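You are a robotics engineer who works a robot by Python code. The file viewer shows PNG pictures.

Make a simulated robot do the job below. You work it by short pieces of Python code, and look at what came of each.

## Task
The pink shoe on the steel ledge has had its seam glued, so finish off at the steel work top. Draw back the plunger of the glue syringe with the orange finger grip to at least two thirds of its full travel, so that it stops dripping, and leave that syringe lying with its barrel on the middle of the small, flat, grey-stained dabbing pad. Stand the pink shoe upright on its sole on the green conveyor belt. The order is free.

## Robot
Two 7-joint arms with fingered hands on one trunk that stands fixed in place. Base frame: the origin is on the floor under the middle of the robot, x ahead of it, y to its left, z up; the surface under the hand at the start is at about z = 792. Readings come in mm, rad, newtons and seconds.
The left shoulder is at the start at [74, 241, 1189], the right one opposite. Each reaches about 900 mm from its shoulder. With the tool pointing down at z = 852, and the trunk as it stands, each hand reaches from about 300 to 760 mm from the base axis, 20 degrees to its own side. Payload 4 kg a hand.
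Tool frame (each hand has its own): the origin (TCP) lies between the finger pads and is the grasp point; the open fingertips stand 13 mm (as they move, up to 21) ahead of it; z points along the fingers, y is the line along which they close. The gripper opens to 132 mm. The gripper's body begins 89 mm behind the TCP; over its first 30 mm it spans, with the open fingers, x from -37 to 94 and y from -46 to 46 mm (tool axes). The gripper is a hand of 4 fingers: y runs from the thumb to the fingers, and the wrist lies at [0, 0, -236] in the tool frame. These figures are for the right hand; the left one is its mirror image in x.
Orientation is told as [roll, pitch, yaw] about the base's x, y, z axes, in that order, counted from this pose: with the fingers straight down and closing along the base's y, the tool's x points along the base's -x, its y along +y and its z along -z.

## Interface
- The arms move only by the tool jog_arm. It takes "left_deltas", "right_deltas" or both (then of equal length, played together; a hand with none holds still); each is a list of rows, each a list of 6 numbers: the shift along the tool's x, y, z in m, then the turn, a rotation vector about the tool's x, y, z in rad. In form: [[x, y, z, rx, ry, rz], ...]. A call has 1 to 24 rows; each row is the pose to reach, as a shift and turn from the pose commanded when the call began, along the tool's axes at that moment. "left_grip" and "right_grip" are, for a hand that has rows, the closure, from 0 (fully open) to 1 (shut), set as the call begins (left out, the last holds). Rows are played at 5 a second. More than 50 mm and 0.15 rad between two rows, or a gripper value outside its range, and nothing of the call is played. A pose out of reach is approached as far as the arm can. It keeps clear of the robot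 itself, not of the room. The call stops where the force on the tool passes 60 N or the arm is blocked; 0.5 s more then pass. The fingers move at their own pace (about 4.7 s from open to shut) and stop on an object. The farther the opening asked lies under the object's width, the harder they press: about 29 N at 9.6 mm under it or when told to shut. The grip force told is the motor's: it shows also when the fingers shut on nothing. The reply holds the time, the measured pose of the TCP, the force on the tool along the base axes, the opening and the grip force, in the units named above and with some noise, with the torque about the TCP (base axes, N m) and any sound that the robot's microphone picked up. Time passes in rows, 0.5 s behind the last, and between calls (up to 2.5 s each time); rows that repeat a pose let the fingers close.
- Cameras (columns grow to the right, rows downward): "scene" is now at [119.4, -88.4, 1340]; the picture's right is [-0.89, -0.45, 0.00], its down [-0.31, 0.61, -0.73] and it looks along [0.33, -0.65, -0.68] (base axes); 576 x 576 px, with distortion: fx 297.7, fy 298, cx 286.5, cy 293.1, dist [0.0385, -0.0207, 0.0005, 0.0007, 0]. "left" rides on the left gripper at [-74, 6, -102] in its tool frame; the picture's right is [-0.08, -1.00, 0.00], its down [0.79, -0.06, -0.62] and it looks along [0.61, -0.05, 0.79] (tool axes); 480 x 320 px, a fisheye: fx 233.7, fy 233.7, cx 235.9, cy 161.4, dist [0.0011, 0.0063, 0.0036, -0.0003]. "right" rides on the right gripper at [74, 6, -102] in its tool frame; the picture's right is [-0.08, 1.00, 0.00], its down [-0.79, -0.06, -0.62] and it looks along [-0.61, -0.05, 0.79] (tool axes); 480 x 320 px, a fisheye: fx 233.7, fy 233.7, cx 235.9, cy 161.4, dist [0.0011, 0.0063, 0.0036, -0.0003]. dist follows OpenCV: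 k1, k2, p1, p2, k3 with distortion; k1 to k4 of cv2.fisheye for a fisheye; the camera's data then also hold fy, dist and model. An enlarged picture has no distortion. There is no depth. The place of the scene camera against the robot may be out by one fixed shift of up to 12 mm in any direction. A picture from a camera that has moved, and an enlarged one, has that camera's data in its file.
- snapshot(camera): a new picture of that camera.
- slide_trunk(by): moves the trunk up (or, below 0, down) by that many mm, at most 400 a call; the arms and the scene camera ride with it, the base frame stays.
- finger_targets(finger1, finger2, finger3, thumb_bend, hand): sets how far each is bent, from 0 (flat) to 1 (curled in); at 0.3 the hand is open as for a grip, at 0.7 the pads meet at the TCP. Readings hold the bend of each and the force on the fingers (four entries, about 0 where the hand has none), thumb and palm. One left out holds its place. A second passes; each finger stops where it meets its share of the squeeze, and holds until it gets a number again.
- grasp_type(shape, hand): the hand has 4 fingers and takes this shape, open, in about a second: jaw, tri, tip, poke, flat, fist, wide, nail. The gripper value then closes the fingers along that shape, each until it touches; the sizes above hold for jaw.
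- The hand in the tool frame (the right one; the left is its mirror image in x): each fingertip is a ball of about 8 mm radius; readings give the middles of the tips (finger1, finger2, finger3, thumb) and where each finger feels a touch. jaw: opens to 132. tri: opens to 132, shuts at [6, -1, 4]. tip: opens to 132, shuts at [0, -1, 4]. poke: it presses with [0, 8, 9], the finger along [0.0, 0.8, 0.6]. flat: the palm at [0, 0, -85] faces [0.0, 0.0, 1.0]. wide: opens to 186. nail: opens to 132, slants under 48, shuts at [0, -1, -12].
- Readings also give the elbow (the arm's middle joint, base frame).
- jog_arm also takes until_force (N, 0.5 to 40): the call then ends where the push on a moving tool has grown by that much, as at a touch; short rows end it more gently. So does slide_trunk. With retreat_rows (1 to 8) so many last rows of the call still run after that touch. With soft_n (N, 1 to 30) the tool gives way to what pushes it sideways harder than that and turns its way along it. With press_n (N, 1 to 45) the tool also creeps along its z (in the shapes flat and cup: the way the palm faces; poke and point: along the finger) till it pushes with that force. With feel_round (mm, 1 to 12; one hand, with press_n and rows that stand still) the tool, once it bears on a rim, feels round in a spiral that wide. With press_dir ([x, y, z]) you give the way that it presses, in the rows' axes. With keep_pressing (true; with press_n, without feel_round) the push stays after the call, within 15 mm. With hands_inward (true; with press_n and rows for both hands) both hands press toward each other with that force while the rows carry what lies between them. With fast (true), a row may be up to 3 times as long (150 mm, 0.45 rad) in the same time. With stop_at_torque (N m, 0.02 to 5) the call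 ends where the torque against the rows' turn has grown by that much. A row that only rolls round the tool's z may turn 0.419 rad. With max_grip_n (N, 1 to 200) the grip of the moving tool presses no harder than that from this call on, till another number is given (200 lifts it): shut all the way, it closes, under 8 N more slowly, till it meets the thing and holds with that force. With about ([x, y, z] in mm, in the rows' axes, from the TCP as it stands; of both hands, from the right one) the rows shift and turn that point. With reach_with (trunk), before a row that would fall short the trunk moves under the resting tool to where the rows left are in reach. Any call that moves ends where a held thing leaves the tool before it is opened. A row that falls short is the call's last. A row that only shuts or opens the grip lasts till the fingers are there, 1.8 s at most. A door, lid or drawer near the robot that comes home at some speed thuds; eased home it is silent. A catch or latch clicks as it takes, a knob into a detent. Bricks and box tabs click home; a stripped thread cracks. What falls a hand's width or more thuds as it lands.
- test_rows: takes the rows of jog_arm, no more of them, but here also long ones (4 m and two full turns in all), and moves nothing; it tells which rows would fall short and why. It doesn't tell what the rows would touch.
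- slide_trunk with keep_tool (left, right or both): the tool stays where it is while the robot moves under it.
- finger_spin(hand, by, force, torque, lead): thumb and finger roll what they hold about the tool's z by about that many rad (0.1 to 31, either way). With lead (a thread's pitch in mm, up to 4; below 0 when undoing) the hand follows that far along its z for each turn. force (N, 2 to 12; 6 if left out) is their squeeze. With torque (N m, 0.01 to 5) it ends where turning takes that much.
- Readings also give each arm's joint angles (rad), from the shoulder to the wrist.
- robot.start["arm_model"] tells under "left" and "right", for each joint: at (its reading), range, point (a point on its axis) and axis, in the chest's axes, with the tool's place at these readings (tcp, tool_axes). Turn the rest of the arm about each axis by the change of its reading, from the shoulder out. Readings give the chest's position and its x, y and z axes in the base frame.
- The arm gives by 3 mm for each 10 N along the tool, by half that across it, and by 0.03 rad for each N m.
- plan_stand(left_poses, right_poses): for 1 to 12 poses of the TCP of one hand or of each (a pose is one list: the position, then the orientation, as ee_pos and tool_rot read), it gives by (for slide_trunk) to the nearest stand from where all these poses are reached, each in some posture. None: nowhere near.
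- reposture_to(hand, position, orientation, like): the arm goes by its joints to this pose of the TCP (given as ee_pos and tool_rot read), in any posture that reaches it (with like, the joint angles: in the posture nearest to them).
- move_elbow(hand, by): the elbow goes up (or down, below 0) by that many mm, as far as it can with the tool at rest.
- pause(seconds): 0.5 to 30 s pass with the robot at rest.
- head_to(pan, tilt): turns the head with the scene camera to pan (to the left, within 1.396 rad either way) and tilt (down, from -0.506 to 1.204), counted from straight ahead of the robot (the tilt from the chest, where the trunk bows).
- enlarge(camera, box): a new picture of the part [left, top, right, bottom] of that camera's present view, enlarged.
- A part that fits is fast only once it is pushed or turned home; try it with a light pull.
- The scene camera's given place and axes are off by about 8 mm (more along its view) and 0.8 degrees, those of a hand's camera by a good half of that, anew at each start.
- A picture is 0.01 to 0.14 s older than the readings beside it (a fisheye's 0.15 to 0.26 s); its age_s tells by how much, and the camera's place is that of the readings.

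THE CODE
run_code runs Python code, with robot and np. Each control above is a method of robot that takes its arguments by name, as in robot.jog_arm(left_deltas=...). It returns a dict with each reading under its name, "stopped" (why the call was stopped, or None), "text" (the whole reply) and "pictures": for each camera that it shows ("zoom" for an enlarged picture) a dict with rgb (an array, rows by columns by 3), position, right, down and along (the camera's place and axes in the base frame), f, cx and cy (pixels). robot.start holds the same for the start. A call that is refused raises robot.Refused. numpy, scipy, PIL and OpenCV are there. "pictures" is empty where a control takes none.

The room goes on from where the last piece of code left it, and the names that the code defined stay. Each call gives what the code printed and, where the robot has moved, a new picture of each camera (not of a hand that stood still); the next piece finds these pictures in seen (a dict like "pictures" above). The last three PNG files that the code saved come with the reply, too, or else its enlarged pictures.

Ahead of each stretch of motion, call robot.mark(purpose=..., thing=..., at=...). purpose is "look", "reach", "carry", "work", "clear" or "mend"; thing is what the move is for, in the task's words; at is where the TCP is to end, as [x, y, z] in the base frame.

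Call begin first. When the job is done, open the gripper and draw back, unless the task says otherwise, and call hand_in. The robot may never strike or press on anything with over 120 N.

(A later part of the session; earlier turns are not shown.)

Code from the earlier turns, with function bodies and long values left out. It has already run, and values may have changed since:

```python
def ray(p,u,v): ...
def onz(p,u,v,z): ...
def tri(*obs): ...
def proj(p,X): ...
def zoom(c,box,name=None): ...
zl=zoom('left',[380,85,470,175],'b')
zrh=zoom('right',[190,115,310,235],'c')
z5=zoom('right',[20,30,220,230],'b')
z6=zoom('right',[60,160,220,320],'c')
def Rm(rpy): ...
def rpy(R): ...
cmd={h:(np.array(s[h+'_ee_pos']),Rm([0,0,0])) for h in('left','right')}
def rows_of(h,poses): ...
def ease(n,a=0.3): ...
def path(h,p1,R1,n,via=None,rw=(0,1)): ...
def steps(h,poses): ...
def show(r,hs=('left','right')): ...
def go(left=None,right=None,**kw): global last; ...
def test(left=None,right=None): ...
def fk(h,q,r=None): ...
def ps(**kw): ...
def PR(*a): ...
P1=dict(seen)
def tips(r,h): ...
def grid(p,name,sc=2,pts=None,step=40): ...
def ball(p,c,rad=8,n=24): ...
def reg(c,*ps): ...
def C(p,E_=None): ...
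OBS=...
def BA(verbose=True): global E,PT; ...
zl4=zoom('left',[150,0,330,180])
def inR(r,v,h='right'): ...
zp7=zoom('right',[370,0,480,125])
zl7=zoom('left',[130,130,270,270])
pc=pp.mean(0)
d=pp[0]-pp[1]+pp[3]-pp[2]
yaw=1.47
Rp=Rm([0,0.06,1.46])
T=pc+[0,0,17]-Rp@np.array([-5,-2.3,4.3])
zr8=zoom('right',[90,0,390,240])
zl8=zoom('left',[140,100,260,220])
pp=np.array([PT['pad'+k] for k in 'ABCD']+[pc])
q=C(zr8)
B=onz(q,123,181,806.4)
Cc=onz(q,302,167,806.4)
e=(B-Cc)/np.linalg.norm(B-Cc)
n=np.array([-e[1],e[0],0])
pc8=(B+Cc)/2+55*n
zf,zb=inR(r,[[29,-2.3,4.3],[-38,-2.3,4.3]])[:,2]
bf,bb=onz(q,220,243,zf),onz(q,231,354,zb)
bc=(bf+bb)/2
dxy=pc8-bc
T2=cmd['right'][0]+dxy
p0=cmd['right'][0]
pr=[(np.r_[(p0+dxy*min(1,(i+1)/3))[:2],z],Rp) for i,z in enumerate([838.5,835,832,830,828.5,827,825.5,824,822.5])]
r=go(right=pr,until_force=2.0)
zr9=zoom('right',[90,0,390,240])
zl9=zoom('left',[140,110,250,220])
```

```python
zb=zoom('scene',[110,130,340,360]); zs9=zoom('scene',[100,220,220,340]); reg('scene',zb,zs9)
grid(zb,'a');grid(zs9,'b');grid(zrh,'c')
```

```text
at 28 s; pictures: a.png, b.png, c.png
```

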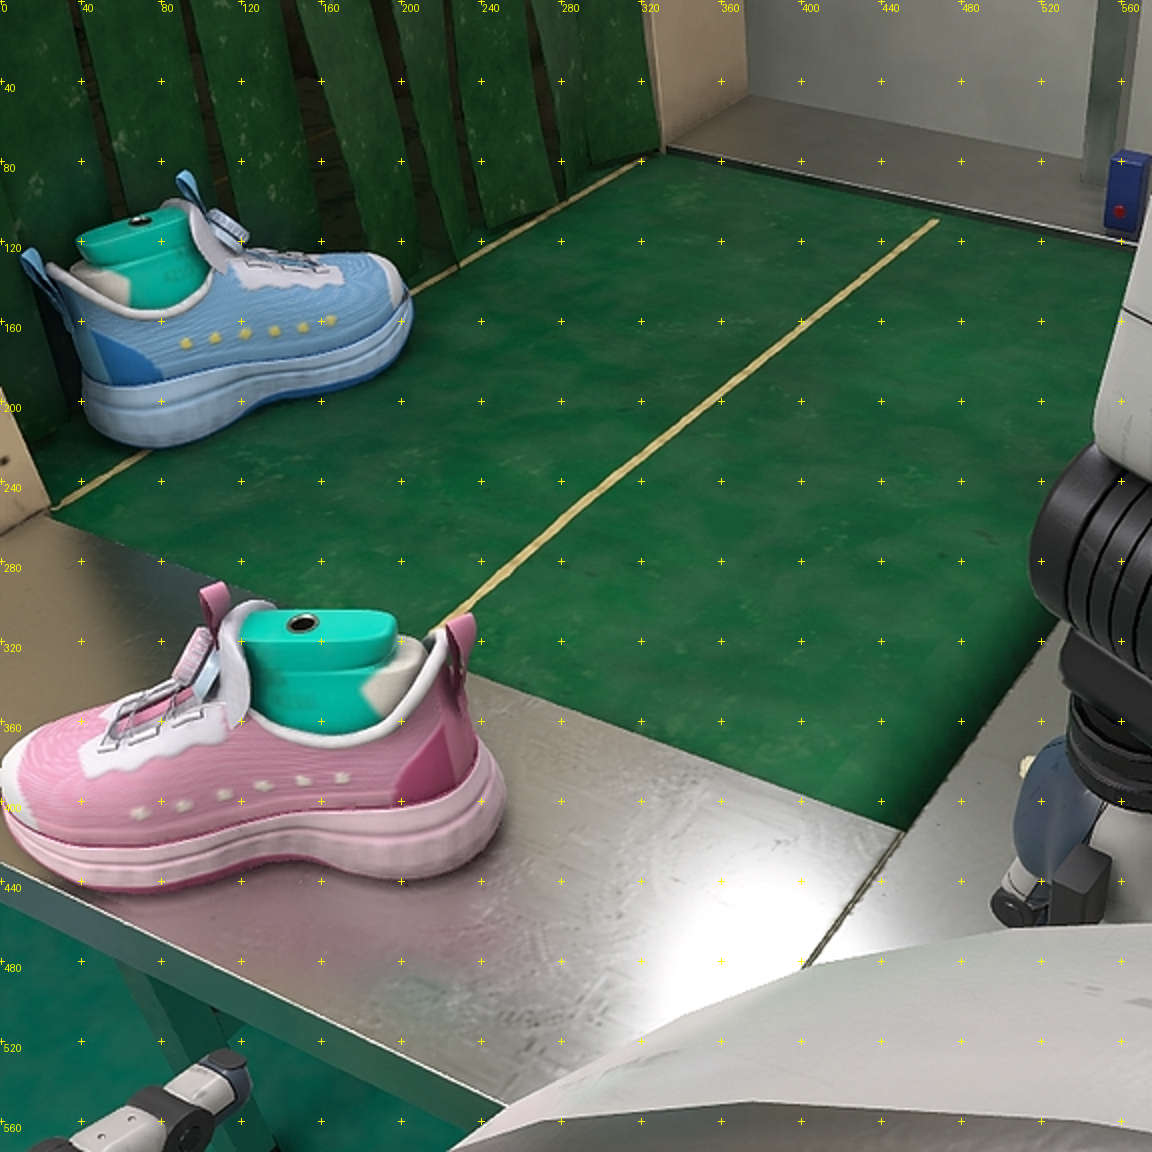

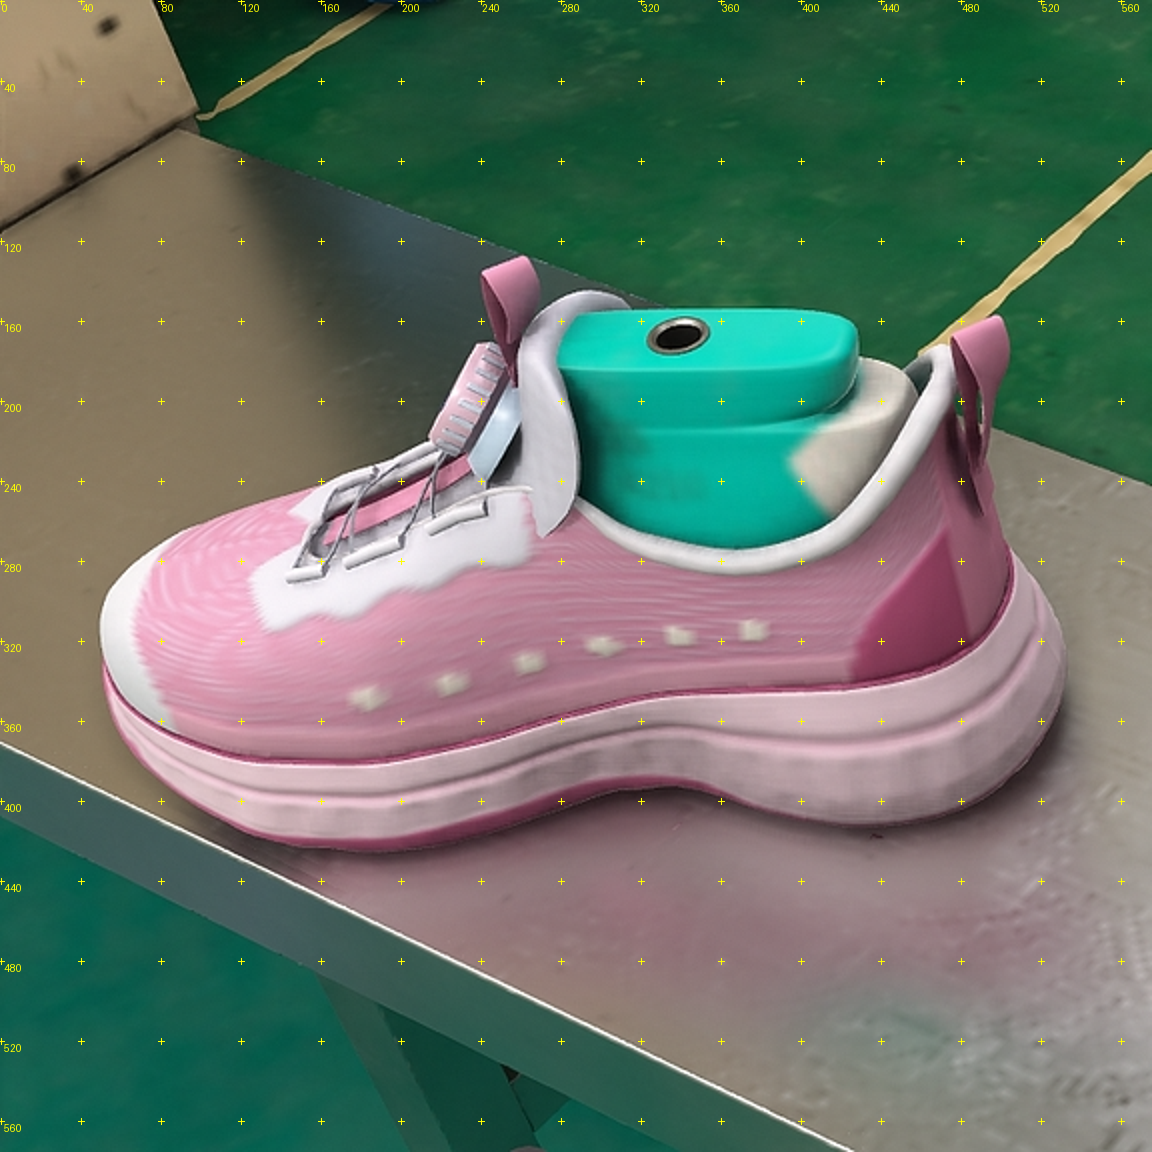

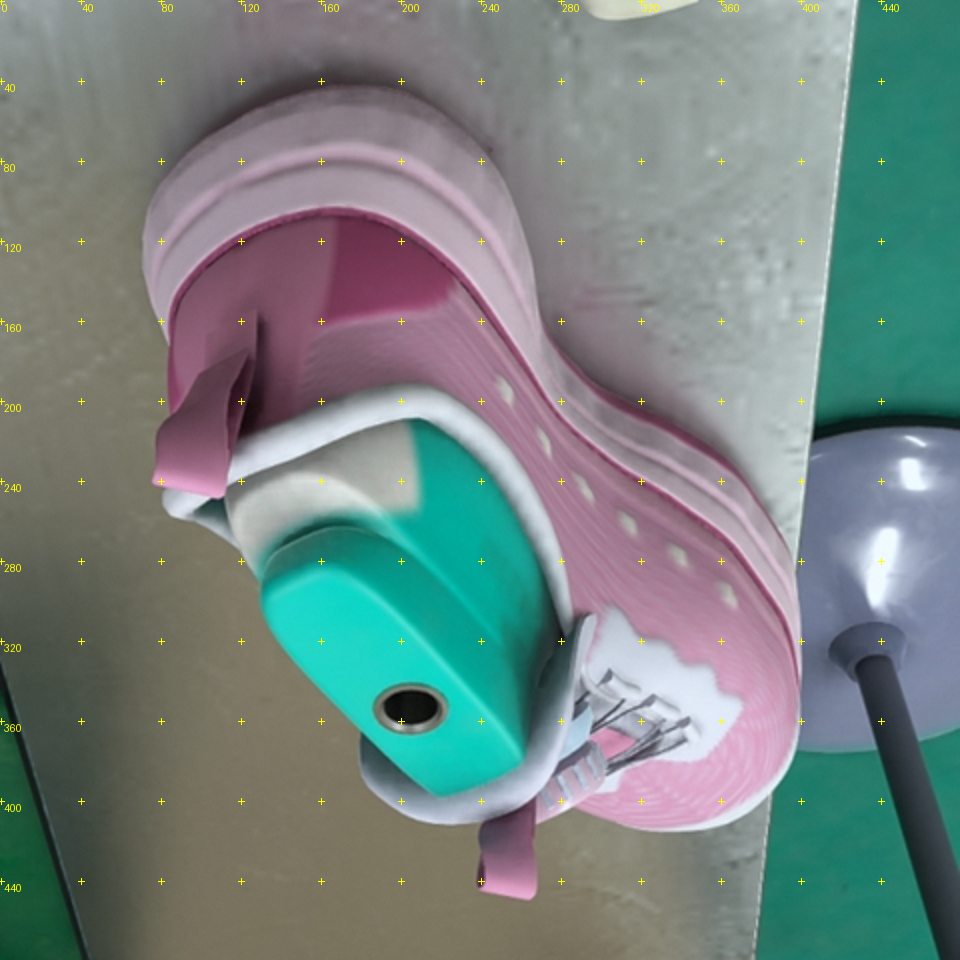

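```python
a,b=C(zs9),C(zrh)
print('heel loop',tri((a,474,168),(b,110,248)),tri((a,499,158),(b,76,241)))
print('tongue loop',tri((a,240,136),(b,266,449)),tri((a,263,128),(b,238,443)))
print('hole',tri((a,339,167),(b,204,353)))
print('last top',[onz(b,*q,929).round() for q in [(132,295),(165,282),(259,378),(218,397),(215,320),(160,350)]])
print('last top s',[onz(a,*q,929).round() for q in [(425,162),(415,183),(280,184),(290,157)]])
print('patch',tri((a,394,232),(b,208,255)),tri((a,473,265),(b,160,162)),tri((a,424,340),(b,230,138)))
print('sole',[onz(a,*q,803).round() for q in [(430,413),(330,393),(190,426),(500,392)]],[onz(b,*q,805).round() for q in [(175,43),(100,70),(245,80)]])
print('toe',onz(a,50,320,845),onz(b,350,413,845))
print('line2 near end',tri((a,99,59),(C(z6),447,202)))
print('line1 far end',tri((C(zb),468,110),(C(z5),2,382)))
print('line1 near end',[onz(C(z6),400,61,z) for z in(800,790,780)])
print('line1 pts scene',[[onz(C(zb),*q,z).round() for q in((222,313),(468,110))] for z in(800,790,780)])
print('line1 pts right',[[onz(C(z5),*q,z).round() for q in((420,358),(2,382))] for z in(800,790,780)])
print('line1 pts right1',[[onz(C(P1['right']),*q,z).round() for q in((75,233),(2,211))] for z in(800,790,780)])
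print('ledge',onz(C(zb),450,415,800),onz(C(zb),25,260,800),'belt end',onz(C(zb),440,390,795),onz(C(zb),500,320,795))
```

```text
heel loop (array([ 536.4, -486.5,  930.3]), [0.4, 0.4]) (array([ 530.3, -497.3,  931.7]), [0.1, 0.1])
tongue loop (array([ 627.4, -436.4,  950.4]), [0.3, 0.3]) (array([ 624. , -447.1,  949.5]), [0.3, 0.3])
hole (array([ 593.7, -457.8,  930.1]), [0.6, 0.6])
last top [array([ 561., -482.,  929.]), array([ 555., -469.,  929.]), array([ 611., -437.,  929.]), array([ 621., -454.,  929.]), array([ 576., -453.,  929.]), array([ 591., -474.,  929.])]
last top s [array([ 562., -481.,  929.]), array([ 555., -466.,  929.]), array([ 611., -436.,  929.]), array([ 623., -455.,  929.])]
patch (array([ 565.3, -454. ,  904.7]), [0.4, 0.4]) (array([ 535.6, -470. ,  883.5]), [0.1, 0.1]) (array([ 551.4, -442.1,  849.4]), [0.4, 0.4])
sole [array([ 555., -435.,  803.]), array([ 611., -423.,  803.]), array([ 657., -372.,  803.]), array([ 532., -464.,  803.])] [array([ 529., -464.,  805.]), array([ 540., -499.,  805.]), array([ 550., -433.,  805.])]
toe [ 734.498 -370.752  845.   ] [ 749.439 -383.06   845.   ]
line2 near end (array([ 971.7, -592.8,  808. ]), [1.7, 1.7])
line1 far end (array([  718.7, -1401.5,   755.5]), [6.7, 6.7])
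line1 near end [array([ 673.115, -596.422,  800.   ]), array([ 682.736, -600.66 ,  790.   ]), array([ 692.356, -604.898,  780.   ])]
line1 pts scene [[array([ 674., -617.,  800.]), array([  678., -1315.,   800.])], [array([ 685., -627.,  790.]), array([  689., -1338.,   790.])], [array([ 695., -637.,  780.]), array([  700., -1361.,   780.])]]
line1 pts right [[array([ 671., -597.,  800.]), array([  670., -1279.,   800.])], [array([ 681., -601.,  790.]), array([  679., -1303.,   790.])], [array([ 690., -606.,  780.]), array([  689., -1327.,   780.])]]
line1 pts right1 [[array([ 659., -647.,  800.]), array([ 660., -842.,  800.])], [array([ 677., -660.,  790.]), array([ 679., -866.,  790.])], [array([ 696., -672.,  780.]), array([ 698., -890.,  780.])]]
ledge [ 352.132 -583.03   800.   ] [ 977.941 -592.806  800.   ] belt end [ 381.314 -617.834  795.   ] [ 374.496 -763.345  795.   ]
at 28 s; pictures: none, as the robot has not moved
```

```python
p0=cmd['right'][0]; U=p0+[0,-2,62]
robot.mark(purpose='clear',thing='glue syringe on the dabbing pad',at=U.round().tolist())
r=go(right=[cmd['right']]*4+path('right',U,cmd['right'][1],6),right_grip=0.55); show(r,['right']); r10=r
zr10=zoom('right',[130,0,340,210]); zl10=zoom('left',[140,110,250,220]); reg('right',zr10);reg('left',zl10)
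grid(zr10,'a');grid(zl10,'b')
for t in ([528,-680],[540,-690],[550,-700],[530,-720]):
    print(t);test(right=[PR(400,-490,970,0,0,1),PR(570,-470,970,0,0,.495),PR(606,-451,876,0,0,.495),PR(600,-460,915,0,0,.495),PR(*t,905,0,0,0),PR(*t,857,0,0,0)])
```

```text
t 31.2 stopped None
  time_s: 31.2
  right_ee_pos: [210.6, -504.1, 888.2]
  right_tool_rot: [0.002, 0.06, 1.457]
  right_force: [0.3, -0.2, -0.4]
  right_ft_torque: [-0.01, -0.01, 0.02]
  right_width: 58.9
  right_finger_force: 0.1
  right_shape: jaw
  right_bend: [0.52, 0.52, 0.52, 0.52]
  right_finger forces: [0.0, 0.1, 0.0, 0.0, 0.0, 0.0]
  right_fingertips: [[23.0, 37.4, 5.2], [0.0, 37.4, 5.1], [-22.4, 37.6, 5.1], [0.3, -39.2, 2.9]]
  right_joint angles: [2.824, 0.545, -0.953, 2.417, -2.218, 0.017, -1.859]
  right_elbow: [202.1, -437.7, 1439.7]
  right joints allow a turn about the tool's z of: [6.283, -1.745]
  trunk travel left (down, up): [-202.0, 149.0]
  chest position: [54.6, -0.3, 1190.8]
  chest axes: [[0.9956, 0.0, -0.0935], [0.0, 1.0, 0.0002], [0.0935, -0.0002, 0.9956]]
  head pan, tilt: [-1.1, 0.75]
[528, -680]
every row is in reach
right fingertips at the last pose, as now bent (base frame): [[506.0, -641.0, 853.0], [529.0, -641.0, 853.0], [552.0, -640.0, 853.0], [529.0, -717.0, 855.0]]
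[540, -690]
every row is in reach
right fingertips at the last pose, as now bent (base frame): [[518.0, -651.0, 853.0], [541.0, -651.0, 853.0], [564.0, -649.0, 853.0], [542.0, -727.0, 855.0]]
[550, -700]
right hand would fall short: row 6 (row 6: the arm is stretched; short by 24.0 mm and 0.0 rad; the last pose is in reach with the trunk moved by -100.0 mm; with reach_with the robot looks for a place from which the rows are in reach)
right fingertips at the last pose, as now bent (base frame): [[528.0, -661.0, 853.0], [551.0, -661.0, 853.0], [574.0, -659.0, 853.0], [552.0, -737.0, 855.0]]
[530, -720]
right hand would fall short: row 6 (row 6: the arm is stretched; short by 19.0 mm and 0.0 rad; the last pose is in reach with the trunk moved by -150.0 mm; with reach_with the robot looks for a place from which the rows are in reach)
right fingertips at the last pose, as now bent (base frame): [[508.0, -681.0, 853.0], [531.0, -681.0, 853.0], [554.0, -679.0, 853.0], [532.0, -757.0, 855.0]]
at 31 s; pictures: scene, right, a.png, b.png
```

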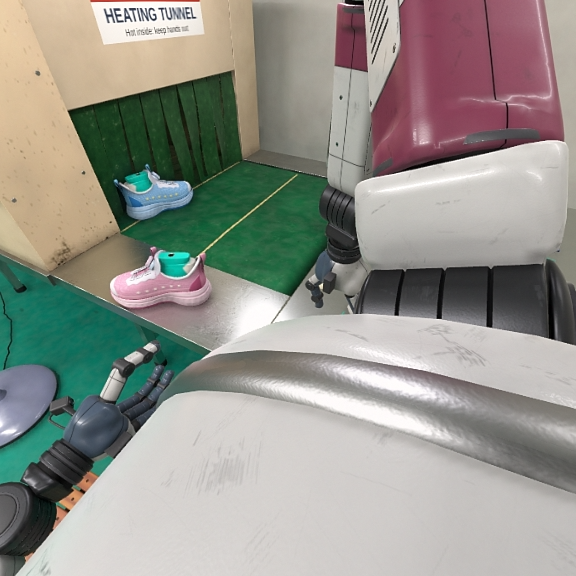

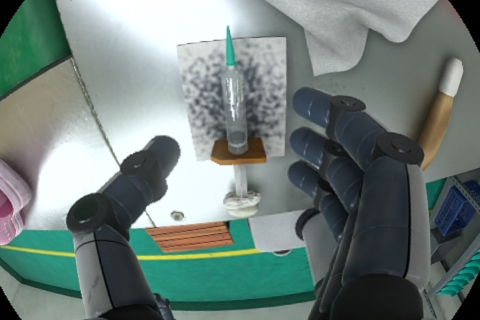

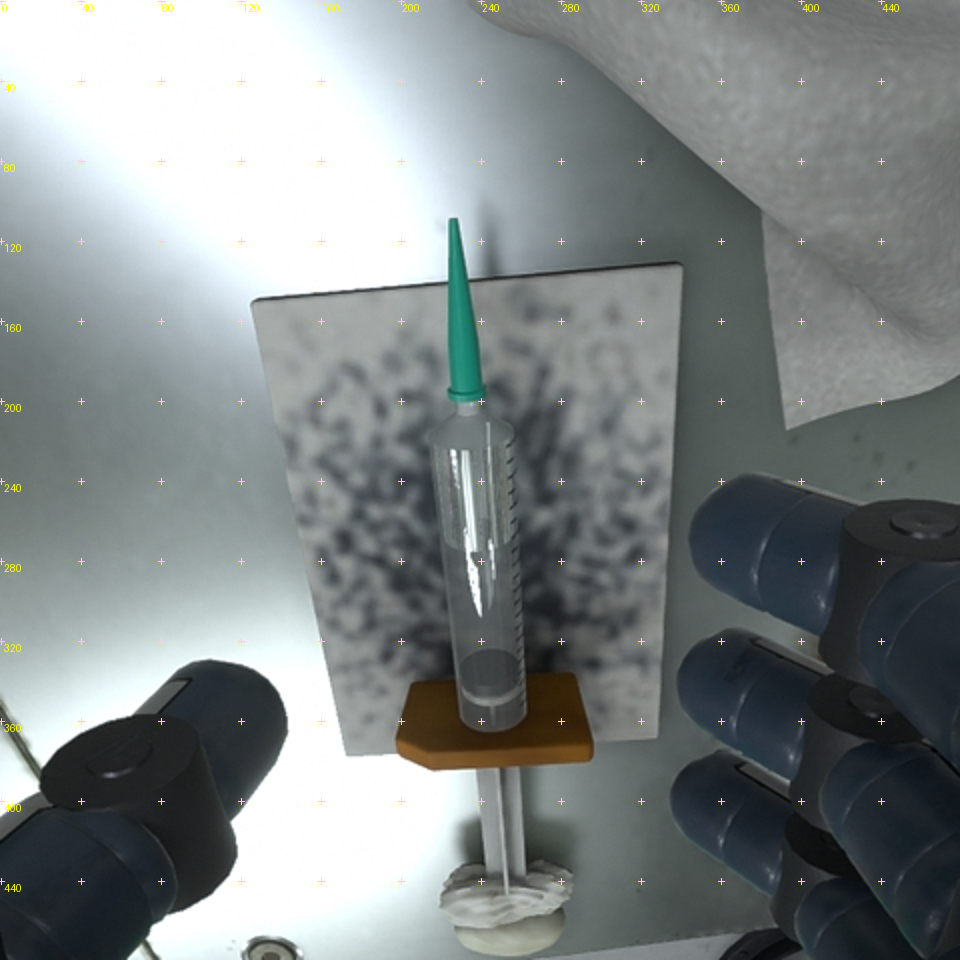

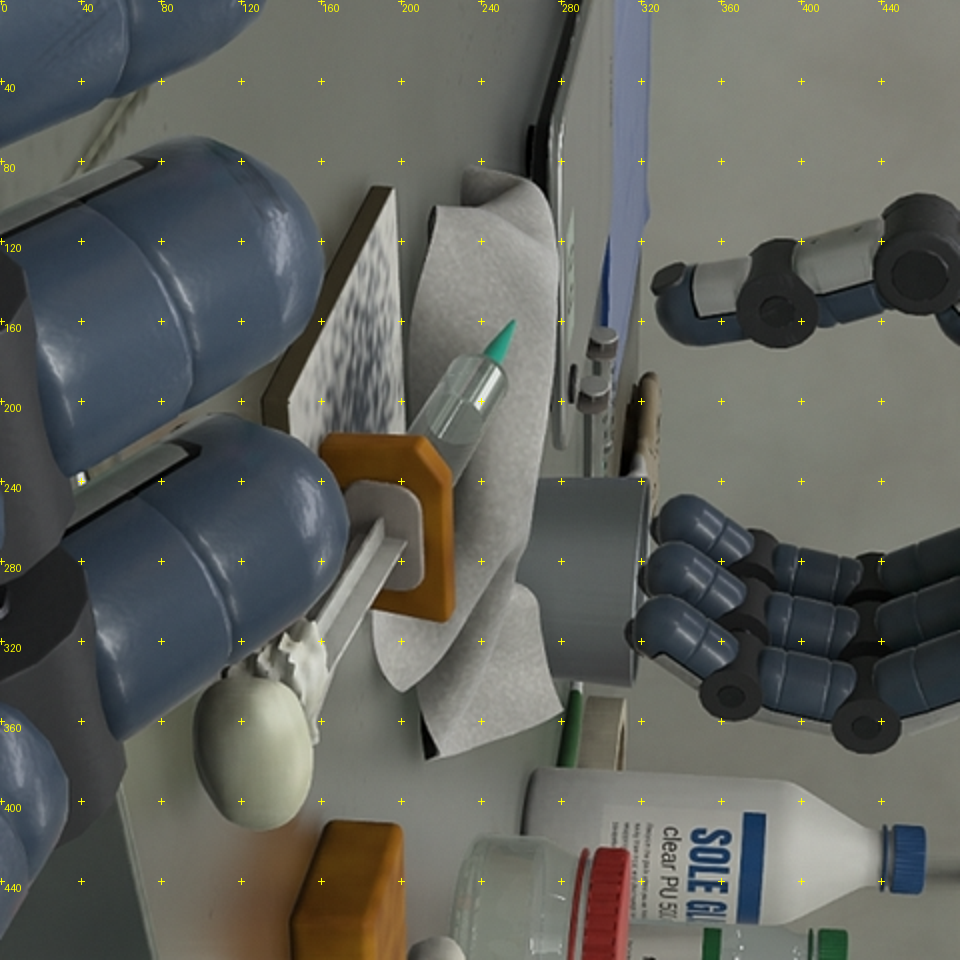

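```python
q,l=C(zr10),C(zl10)
cs=np.array([onz(q,*u,806.4) for u in [(125,151),(341,133),(328,369),(172,378)]]);print(cs,cs.mean(0))
tp=tri((q,226,109),(l,256,160));kn=tri((q,254,461),(l,126,376));print(tp,kn)
d=tp[0]-kn[0];print('tilt',np.degrees(np.arcsin(d[2]/np.linalg.norm(d))),np.linalg.norm(d))
def onaxis(p,u,v,A,B):
    o,w=ray(p,u,v);e=(B-A)/np.linalg.norm(B-A);t=np.linalg.lstsq(np.stack([e,-w],1),o-A,rcond=None)[0][0];return round(t,1),A+t*e
res={n:onaxis(q,*u,tp[0],kn[0]) for n,u in dict(front=(235,218),piston=(244,334),rear=(246,354)).items()};print(res,(res['front'][1]+res['rear'][1])/2)
```

```text
[[ 248.334 -556.6    806.4  ]
 [ 163.184 -546.254  806.4  ]
 [ 176.389 -435.331  806.4  ]
 [ 261.944 -446.071  806.4  ]] [ 212.463 -496.064  806.4  ]
(array([ 204.4, -563.2,  833.7]), [0.3, 0.3]) (array([ 228.1, -379.5,  812.8]), [0.5, 0.5])
tilt 6.43786775687204 186.3979345379128
{'front': (np.float64(35.2), array([ 208.871, -528.546,  829.757])), 'piston': (np.float64(89.4), array([ 215.764, -475.116,  823.679])), 'rear': (np.float64(101.4), array([ 217.288, -463.305,  822.335]))} [ 213.079 -495.925  826.046]
at 31 s; pictures: none, as the robot has not moved
```

```python
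H=[580,-465,958]
pr=path('right',H,Rm([0,0,.495]),18,via=[[260,-505,985],[480,-505,990]]); print(steps('right',pr)); test(right=pr)
robot.mark(purpose='reach',thing='pink shoe',at=[606,-451,876])
r=go(right=pr,right_grip=0.28); show(r,['right']); r11=r
zr11=zoom('right',[100,0,380,240]); zs11=zoom('scene',[90,190,240,340]); reg('right',zr11);reg('scene',zs11)
e=np.array([np.cos(.495),np.sin(.495),0]);nn=np.array([-e[1],e[0],0])
GS=np.array([606,-451,876.])
cp=[GS+[0,0,-4]+e*a_+nn*b_ for a_,b_ in((-23,29),(0,29),(23,29),(0,-29))]+[PT['hole']]
grid(zr11,'a',pts=proj(C(zr11),cp));grid(zs11,'b',pts=proj(C(zs11),cp))
```

```text
(np.float64(28.4), 0.068)
every row is in reach
right fingertips at the last pose, as now bent (base frame): [[543.0, -441.0, 953.0], [563.0, -430.0, 953.0], [582.0, -418.0, 953.0], [599.0, -496.0, 955.0]]
t 35.3 stopped None
  time_s: 35.3
  right_ee_pos: [580.3, -462.4, 959.1]
  right_tool_rot: [-0.004, 0.008, 0.499]
  right_force: [-0.2, 0.3, 0.6]
  right_ft_torque: [0.02, 0.02, 0.01]
  right_width: 91.9
  right_finger_force: 0.1
  right_shape: jaw
  right_bend: [0.42, 0.42, 0.41, 0.43]
  right_finger forces: [0.0, 0.0, 0.0, 0.0, 0.1, 0.0]
  right_fingertips: [[22.8, 54.5, 4.9], [0.1, 54.6, 4.7], [-23.1, 54.8, 5.2], [-0.1, -57.2, 2.7]]
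  right_joint angles: [2.053, -0.122, -0.976, 1.353, -2.114, 1.169, 0.075]
  right_elbow: [398.2, -224.6, 1300.4]
  right joints allow a turn about the tool's z of: [2.967, -3.491]
  trunk travel left (down, up): [-202.0, 149.0]
  chest position: [54.6, -0.0, 1190.9]
  chest axes: [[0.9956, 0.0, -0.0935], [0.0, 1.0, -0.0001], [0.0935, 0.0001, 0.9956]]
  head pan, tilt: [-1.1, 0.75]
at 35 s; pictures: scene, right, a.png, b.png
```

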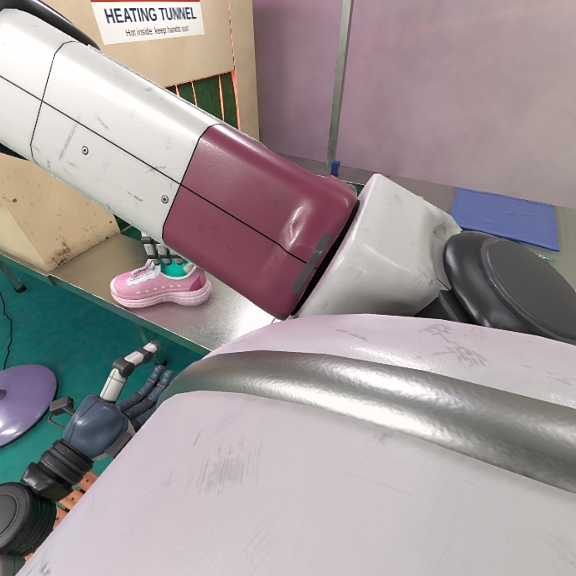

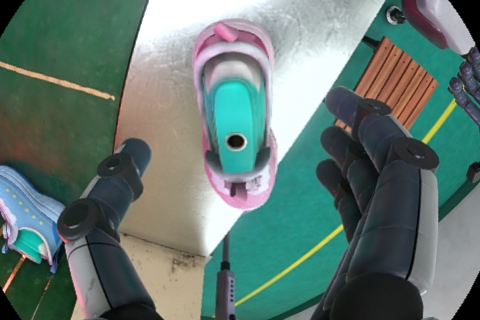

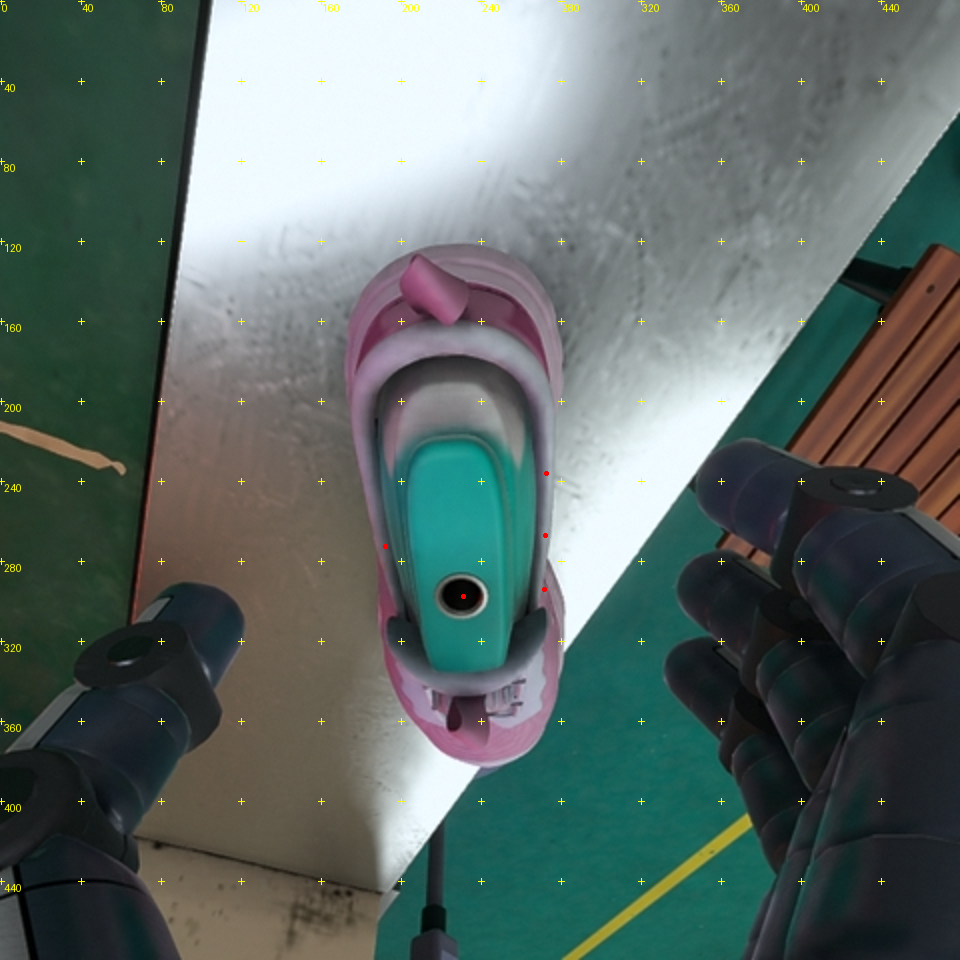

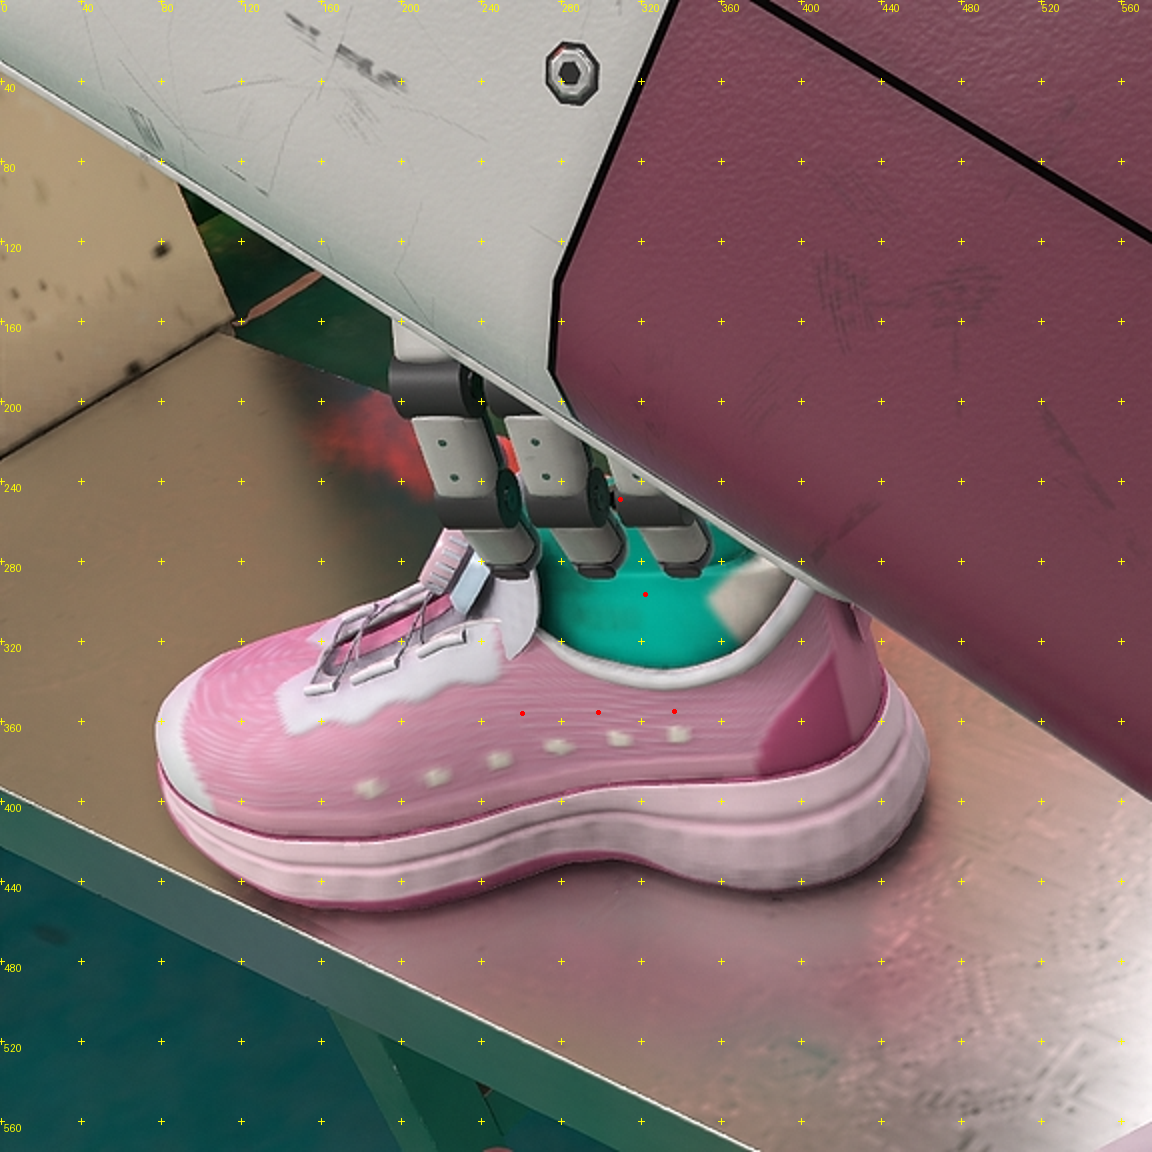

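```python
print('line end',tri((C(zr11),61,236),(C(z6),402,62),(C(z5),422,358)))
GS=[606,-451.8,875]
r=go(right=path('right',GS,Rm([0,0,.492]),8,via=[[604,-453,935]]),right_grip=0.32)
print(r['stopped'],r['right_ee_pos'],r['right_force'],r['right_finger forces'])
if not r['stopped'] and max(r['right_finger forces'])<1 and np.linalg.norm(r['right_force'])<3:
    r=go(right=[cmd['right']],right_grip=1.0,max_grip_n=35)
show(r,['right']); r12=r
zr12=zoom('right',[60,0,420,300],'a'); zs12=zoom('scene',[90,190,240,340],'b'); reg('right',zr12);reg('scene',zs12)
```

```text
line end (array([ 673.6, -594.5,  799.6]), [0.2, 1.2, 1.2])
None [606.8, -449.3, 876.3] [-0.6, 1.5, -0.3] [0.0, 0.1, 0.1, 0.1, 0.0, 0.0]
t 39.6 stopped None
  time_s: 39.6
  right_ee_pos: [606.6, -449.3, 876.1]
  right_tool_rot: [-0.004, 0.007, 0.497]
  right_force: [-1.6, 0.6, 0.2]
  right_mean force: [-0.28, 0.67, 0.02]
  right_ft_torque: [0.02, 0.01, -0.05]
  right_width: 55.3
  right_finger_force: 29.2
  right_shape: jaw
  right_bend: [0.53, 0.54, 0.54, 0.53]
  right_finger forces: [9.4, 9.1, 9.0, 0.0, 26.0, 0.0]
  right_fingertips: [[23.6, 35.9, 5.9], [-0.3, 35.5, 5.0], [-22.5, 34.3, 5.5], [0.5, -37.3, 3.4]]
  right_touch: [[23.1, 31.4, 6.4], [-0.9, 29.1, 6.6], [-22.4, 30.3, 6.0], [0.3, -31.8, 4.2]]
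  right_joint angles: [1.883, -0.093, -0.923, 1.216, -2.047, 1.087, 0.143]
  right_elbow: [414.2, -232.9, 1245.7]
  right joints allow a turn about the tool's z of: [2.793, -3.491]
  trunk travel left (down, up): [-202.0, 149.0]
  chest position: [54.6, -0.0, 1190.9]
  chest axes: [[0.9956, 0.0, -0.0935], [0.0, 1.0, -0.0001], [0.0935, 0.0001, 0.9956]]
  head pan, tilt: [-1.1, 0.75]
at 40 s; pictures: scene, right, a.png, b.png
```

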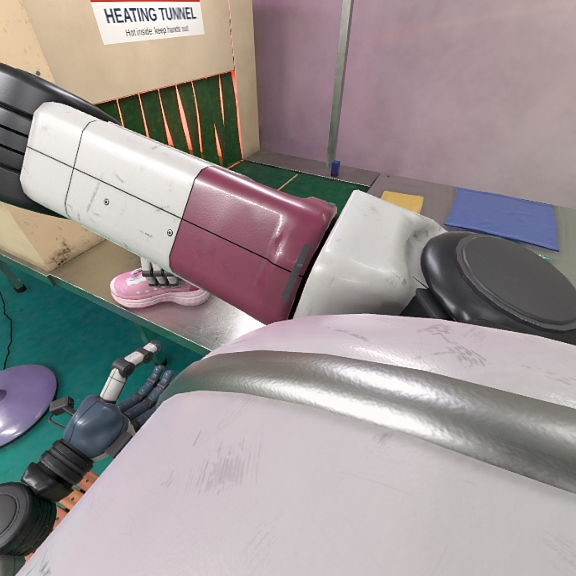

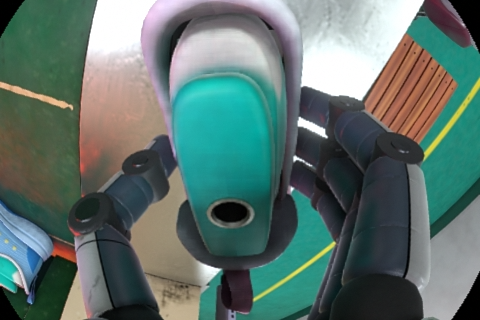

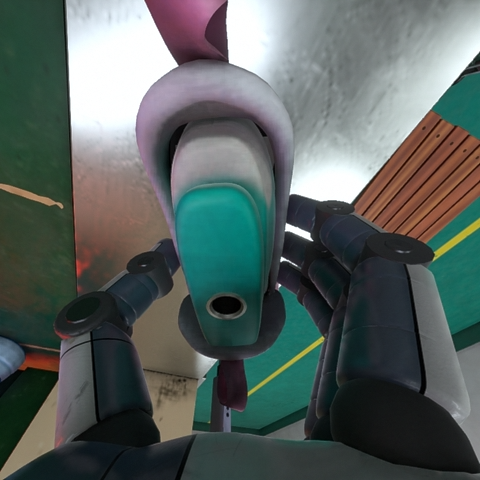

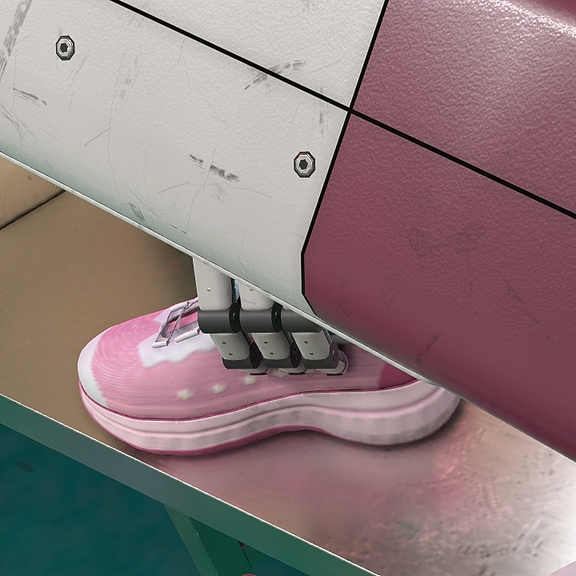

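```python
print('line end',tri((C(zr11),61,236),(C(z6),402,62),(C(z5),422,358),(C(zr12),62,207)))
B=[536,-688,894]
pr=path('right',B,Rm([0,0,0.0]),18,via=[[606,-452,965],[545,-660,945]],rw=(0.1,0.95)); print(steps('right',pr),[p[0].round().tolist() for p in pr]); test(right=pr)
robot.mark(purpose='carry',thing='pink shoe onto the green conveyor belt',at=[536,-688,873])
r=go(right=pr); show(r,['right']); r13=r
zr13=zoom('right',[60,0,420,300],'a'); zl13=zoom('left',[130,0,330,110],'b'); reg('right',zr13);reg('left',zl13)
```

```text
line end (array([ 677. , -595.9,  794.9]), [0.9, 2.0, 0.6, 1.7])
(np.float64(20.4), 0.041) [[606.0, -452.0, 880.0], [605.0, -454.0, 888.0], [604.0, -458.0, 900.0], [601.0, -468.0, 912.0], [596.0, -485.0, 923.0], [591.0, -503.0, 930.0], [585.0, -522.0, 934.0], [580.0, -541.0, 937.0], [574.0, -561.0, 937.0], [568.0, -580.0, 937.0], [562.0, -600.0, 934.0], [557.0, -619.0, 931.0], [551.0, -638.0, 926.0], [546.0, -656.0, 919.0], [542.0, -670.0, 912.0], [539.0, -680.0, 904.0], [537.0, -685.0, 898.0], [536.0, -688.0, 894.0]]
every row is in reach
right fingertips at the last pose, as now bent (base frame): [[514.0, -650.0, 890.0], [537.0, -650.0, 890.0], [560.0, -650.0, 890.0], [538.0, -723.0, 892.0]]
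t 43.7 stopped None
  time_s: 43.7
  right_ee_pos: [538.3, -686.2, 893.8]
  right_tool_rot: [-0.008, 0.0, 0.008]
  right_force: [-0.4, 0.2, -8.2]
  right_ft_torque: [0.04, 0.15, 0.01]
  right_width: 54.7
  right_finger_force: 29.2
  right_shape: jaw
  right_bend: [0.53, 0.54, 0.54, 0.53]
  right_finger forces: [9.8, 8.8, 7.8, 0.1, 26.1, 0.0]
  right_fingertips: [[23.6, 35.9, 5.9], [-0.8, 33.7, 5.1], [-22.5, 34.3, 5.5], [0.5, -37.3, 3.4]]
  right_touch: [[23.2, 30.9, 6.8], [0.3, 28.9, 5.2], [-22.7, 28.6, 7.5], [-0.6, -32.4, 4.4]]
  right_joint angles: [1.758, 0.489, -1.051, 0.672, -2.082, 1.295, 0.496]
  right_elbow: [362.1, -425.9, 1200.9]
  right joints allow a turn about the tool's z of: [2.443, -3.665]
  trunk travel left (down, up): [-202.0, 149.0]
  chest position: [55.9, -1.6, 1190.8]
  chest axes: [[0.9956, 0.0, -0.0941], [0.0, 1.0, 0.0005], [0.0941, -0.0005, 0.9956]]
  head pan, tilt: [-1.1, 0.75]
at 44 s; pictures: scene, right, a.png, b.png
```

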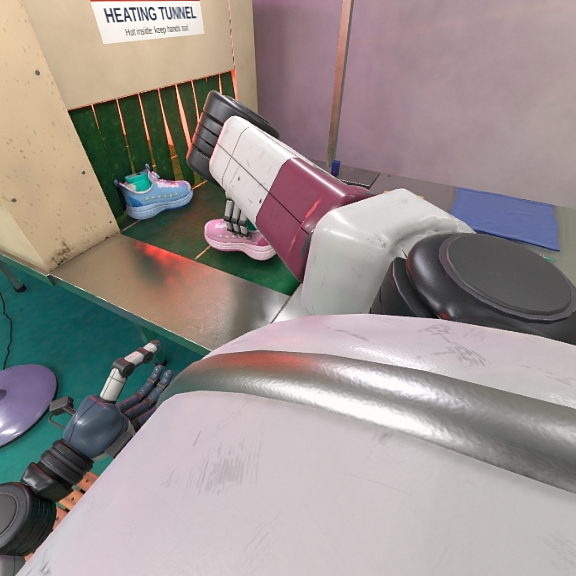

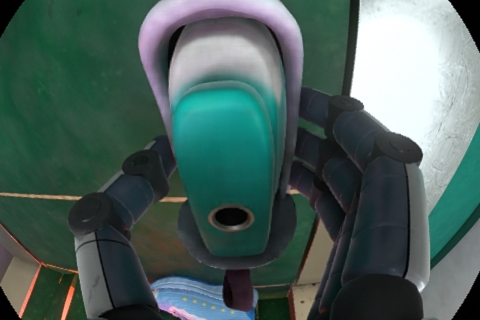

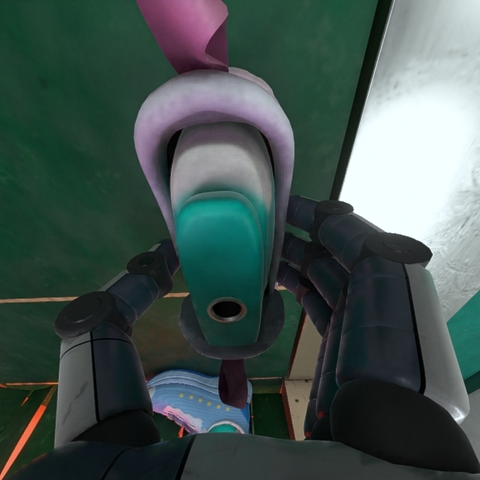

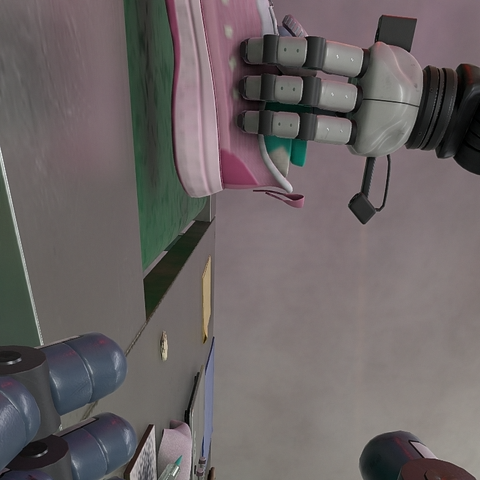

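```python
pr=[(np.array([536,-688,z],float),cmd['right'][1]) for z in [889,884,880,877,874.5,872,869.5,867,864.5,862,859.5,857]]
r=go(right=pr,until_force=6.5); show(r,['right']); r14=r
zl14=zoom('left',[130,0,330,110],'b'); zs14=zoom('scene',[180,170,310,300],'a'); reg('left',zl14);reg('scene',zs14)
```

```text
t 46.2 stopped stopped in row 10 (right hand): the force on the tool changed by as much as was asked; the commanded pose now lies on the row's line, as far along as the tool got
  time_s: 46.2
  right_ee_pos: [536.6, -685.9, 869.2]
  right_tool_rot: [-0.004, -0.003, 0.009]
  right_force: [-0.8, -0.2, -4.6]
  right_ft_torque: [0.08, 0.11, 0.02]
  right_width: 54.7
  right_finger_force: 29.2
  right_shape: jaw
  right_bend: [0.53, 0.54, 0.54, 0.53]
  right_finger forces: [9.7, 8.9, 8.5, 0.1, 26.8, 0.1]
  right_fingertips: [[23.6, 35.9, 5.9], [-0.8, 33.7, 5.1], [-22.5, 34.3, 5.5], [0.5, -37.3, 3.4]]
  right_touch: [[22.6, 30.6, 6.5], [0.3, 28.8, 6.3], [-23.5, 28.6, 7.0], [0.4, -31.5, 4.9]]
  right_joint angles: [1.703, 0.504, -1.028, 0.641, -2.058, 1.271, 0.501]
  right_elbow: [363.7, -428.2, 1184.4]
  right joints allow a turn about the tool's z of: [2.443, -3.665]
  trunk travel left (down, up): [-202.0, 149.0]
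  chest position: [55.7, -1.5, 1190.8]
  chest axes: [[0.9956, 0.0, -0.0939], [0.0, 1.0, 0.0005], [0.0939, -0.0005, 0.9956]]
  head pan, tilt: [-1.1, 0.75]
  stopped in row 10 (right hand): the force on the tool changed by as much as was asked; the commanded pose now lies on the row's line, as far along as the tool got
at 46 s; pictures: scene, right, b.png, a.png
```

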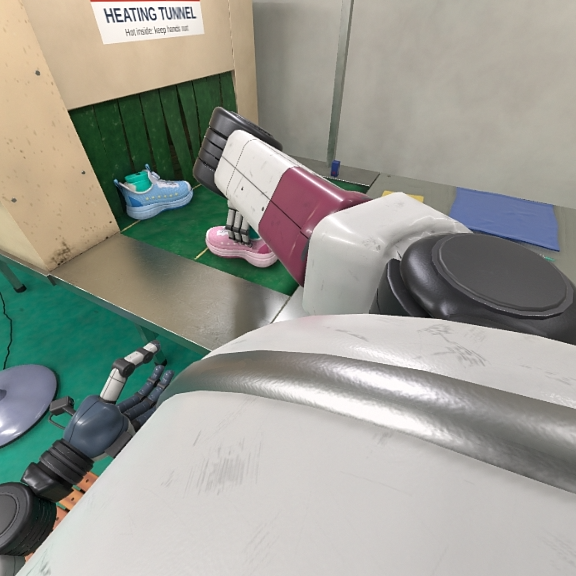

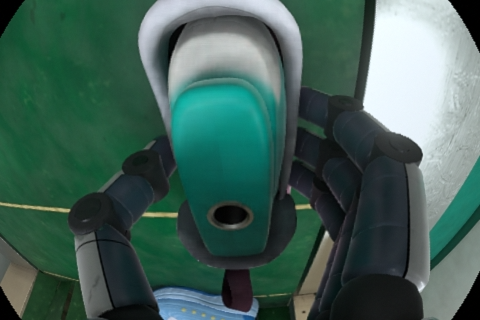

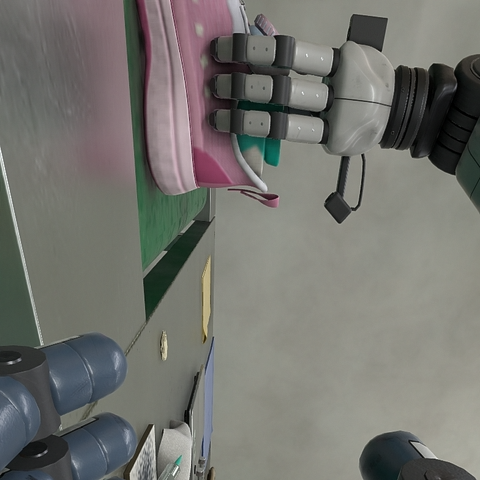

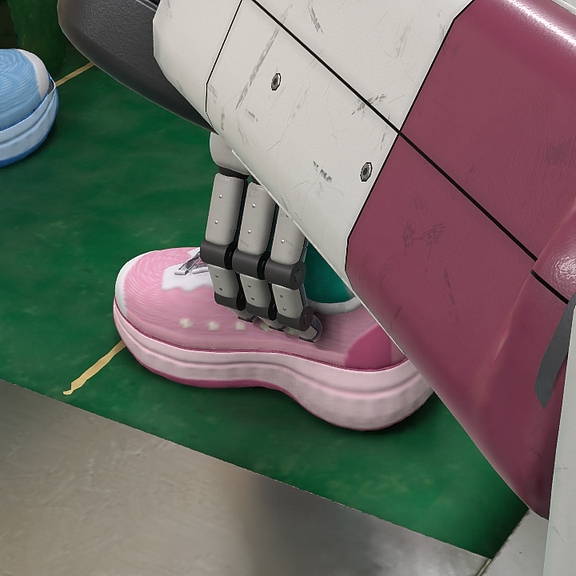

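```python
p0=cmd['right'][0]; F=[430,-590,1010]
pr=[cmd['right']]*5+path('right',F,cmd['right'][1],14,via=[p0+[0,0,110],p0+[0,0,150]]); print(steps('right',pr),[p[0].round().tolist() for p in pr]); test(right=pr)
robot.mark(purpose='clear',thing='pink shoe on the conveyor belt',at=F)
r=go(right=pr,right_grip=0.15); show(r); r15=r
zs15=zoom('scene',[100,140,320,360],'a'); zr15=zoom('right',[60,20,260,220],'b'); zl15=zoom('left',[140,110,250,220],'c'); reg('left',zl15);reg('scene',zs15);reg('right',zr15)
```

```text
(np.float64(22.8), 0.0) [[537.0, -686.0, 869.0], [537.0, -686.0, 869.0], [537.0, -686.0, 869.0], [537.0, -686.0, 869.0], [537.0, -686.0, 869.0], [537.0, -686.0, 875.0], [537.0, -686.0, 887.0], [536.0, -686.0, 904.0], [536.0, -685.0, 926.0], [534.0, -683.0, 949.0], [529.0, -679.0, 971.0], [520.0, -671.0, 990.0], [506.0, -658.0, 1002.0], [489.0, -643.0, 1008.0], [472.0, -628.0, 1011.0], [456.0, -613.0, 1011.0], [443.0, -602.0, 1011.0], [435.0, -594.0, 1010.0], [430.0, -590.0, 1010.0]]
every row is in reach
right fingertips at the last pose, as now bent (base frame): [[409.0, -553.0, 1005.0], [432.0, -555.0, 1005.0], [455.0, -554.0, 1005.0], [432.0, -627.0, 1007.0]]
t 51.8 stopped None
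  time_s: 51.8
  left_ee_pos: [424.4, -239.5, 902.4]
  left_tool_rot: [-1.573, 0.003, 0.001]
  left_force: [0.0, 0.7, 0.0]
  left_ft_torque: [-0.02, 0.01, 0.03]
  left_width: 65.0
  left_finger_force: 0.0
  left_shape: jaw
  left_bend: [0.5, 0.5, 0.5, 0.5]
  left_finger forces: [0.1, 0.0, 0.0, 0.0, 0.0, 0.0]
  left_fingertips: [[-22.4, 41.5, 5.0], [0.4, 41.0, 4.6], [23.0, 40.9, 4.9], [0.4, -42.0, 2.4]]
  left_joint angles: [0.675, 0.183, 1.972, 1.553, 2.051, 0.445, -1.431]
  left_elbow: [273.3, 275.0, 909.5]
  right_ee_pos: [432.3, -591.5, 1009.4]
  right_tool_rot: [-0.005, 0.0, 0.002]
  right_force: [-0.4, 0.7, 0.0]
  right_ft_torque: [0.04, -0.01, -0.03]
  right_width: 111.9
  right_finger_force: 0.1
  right_shape: jaw
  right_bend: [0.36, 0.36, 0.36, 0.36]
  right_finger forces: [0.0, 0.0, 0.0, 0.1, 0.1, 0.0]
  right_fingertips: [[23.1, 64.0, 6.3], [-0.4, 63.8, 4.9], [-21.5, 63.1, 6.0], [0.2, -66.0, 2.2]]
  right_joint angles: [2.185, 0.07, -1.194, 1.607, -2.117, 1.187, 0.101]
  right_elbow: [373.0, -292.1, 1347.9]
  right joints allow a turn about the tool's z of: [2.967, -3.491]
  trunk travel left (down, up): [-202.0, 149.0]
  chest position: [53.6, -0.2, 1191.0]
  chest axes: [[0.9956, 0.0, -0.0939], [0.0, 1.0, 0.0], [0.0939, 0.0, 0.9956]]
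  head pan, tilt: [-1.1, 0.75]
at 52 s; pictures: scene, right, a.png, b.png, c.png
```

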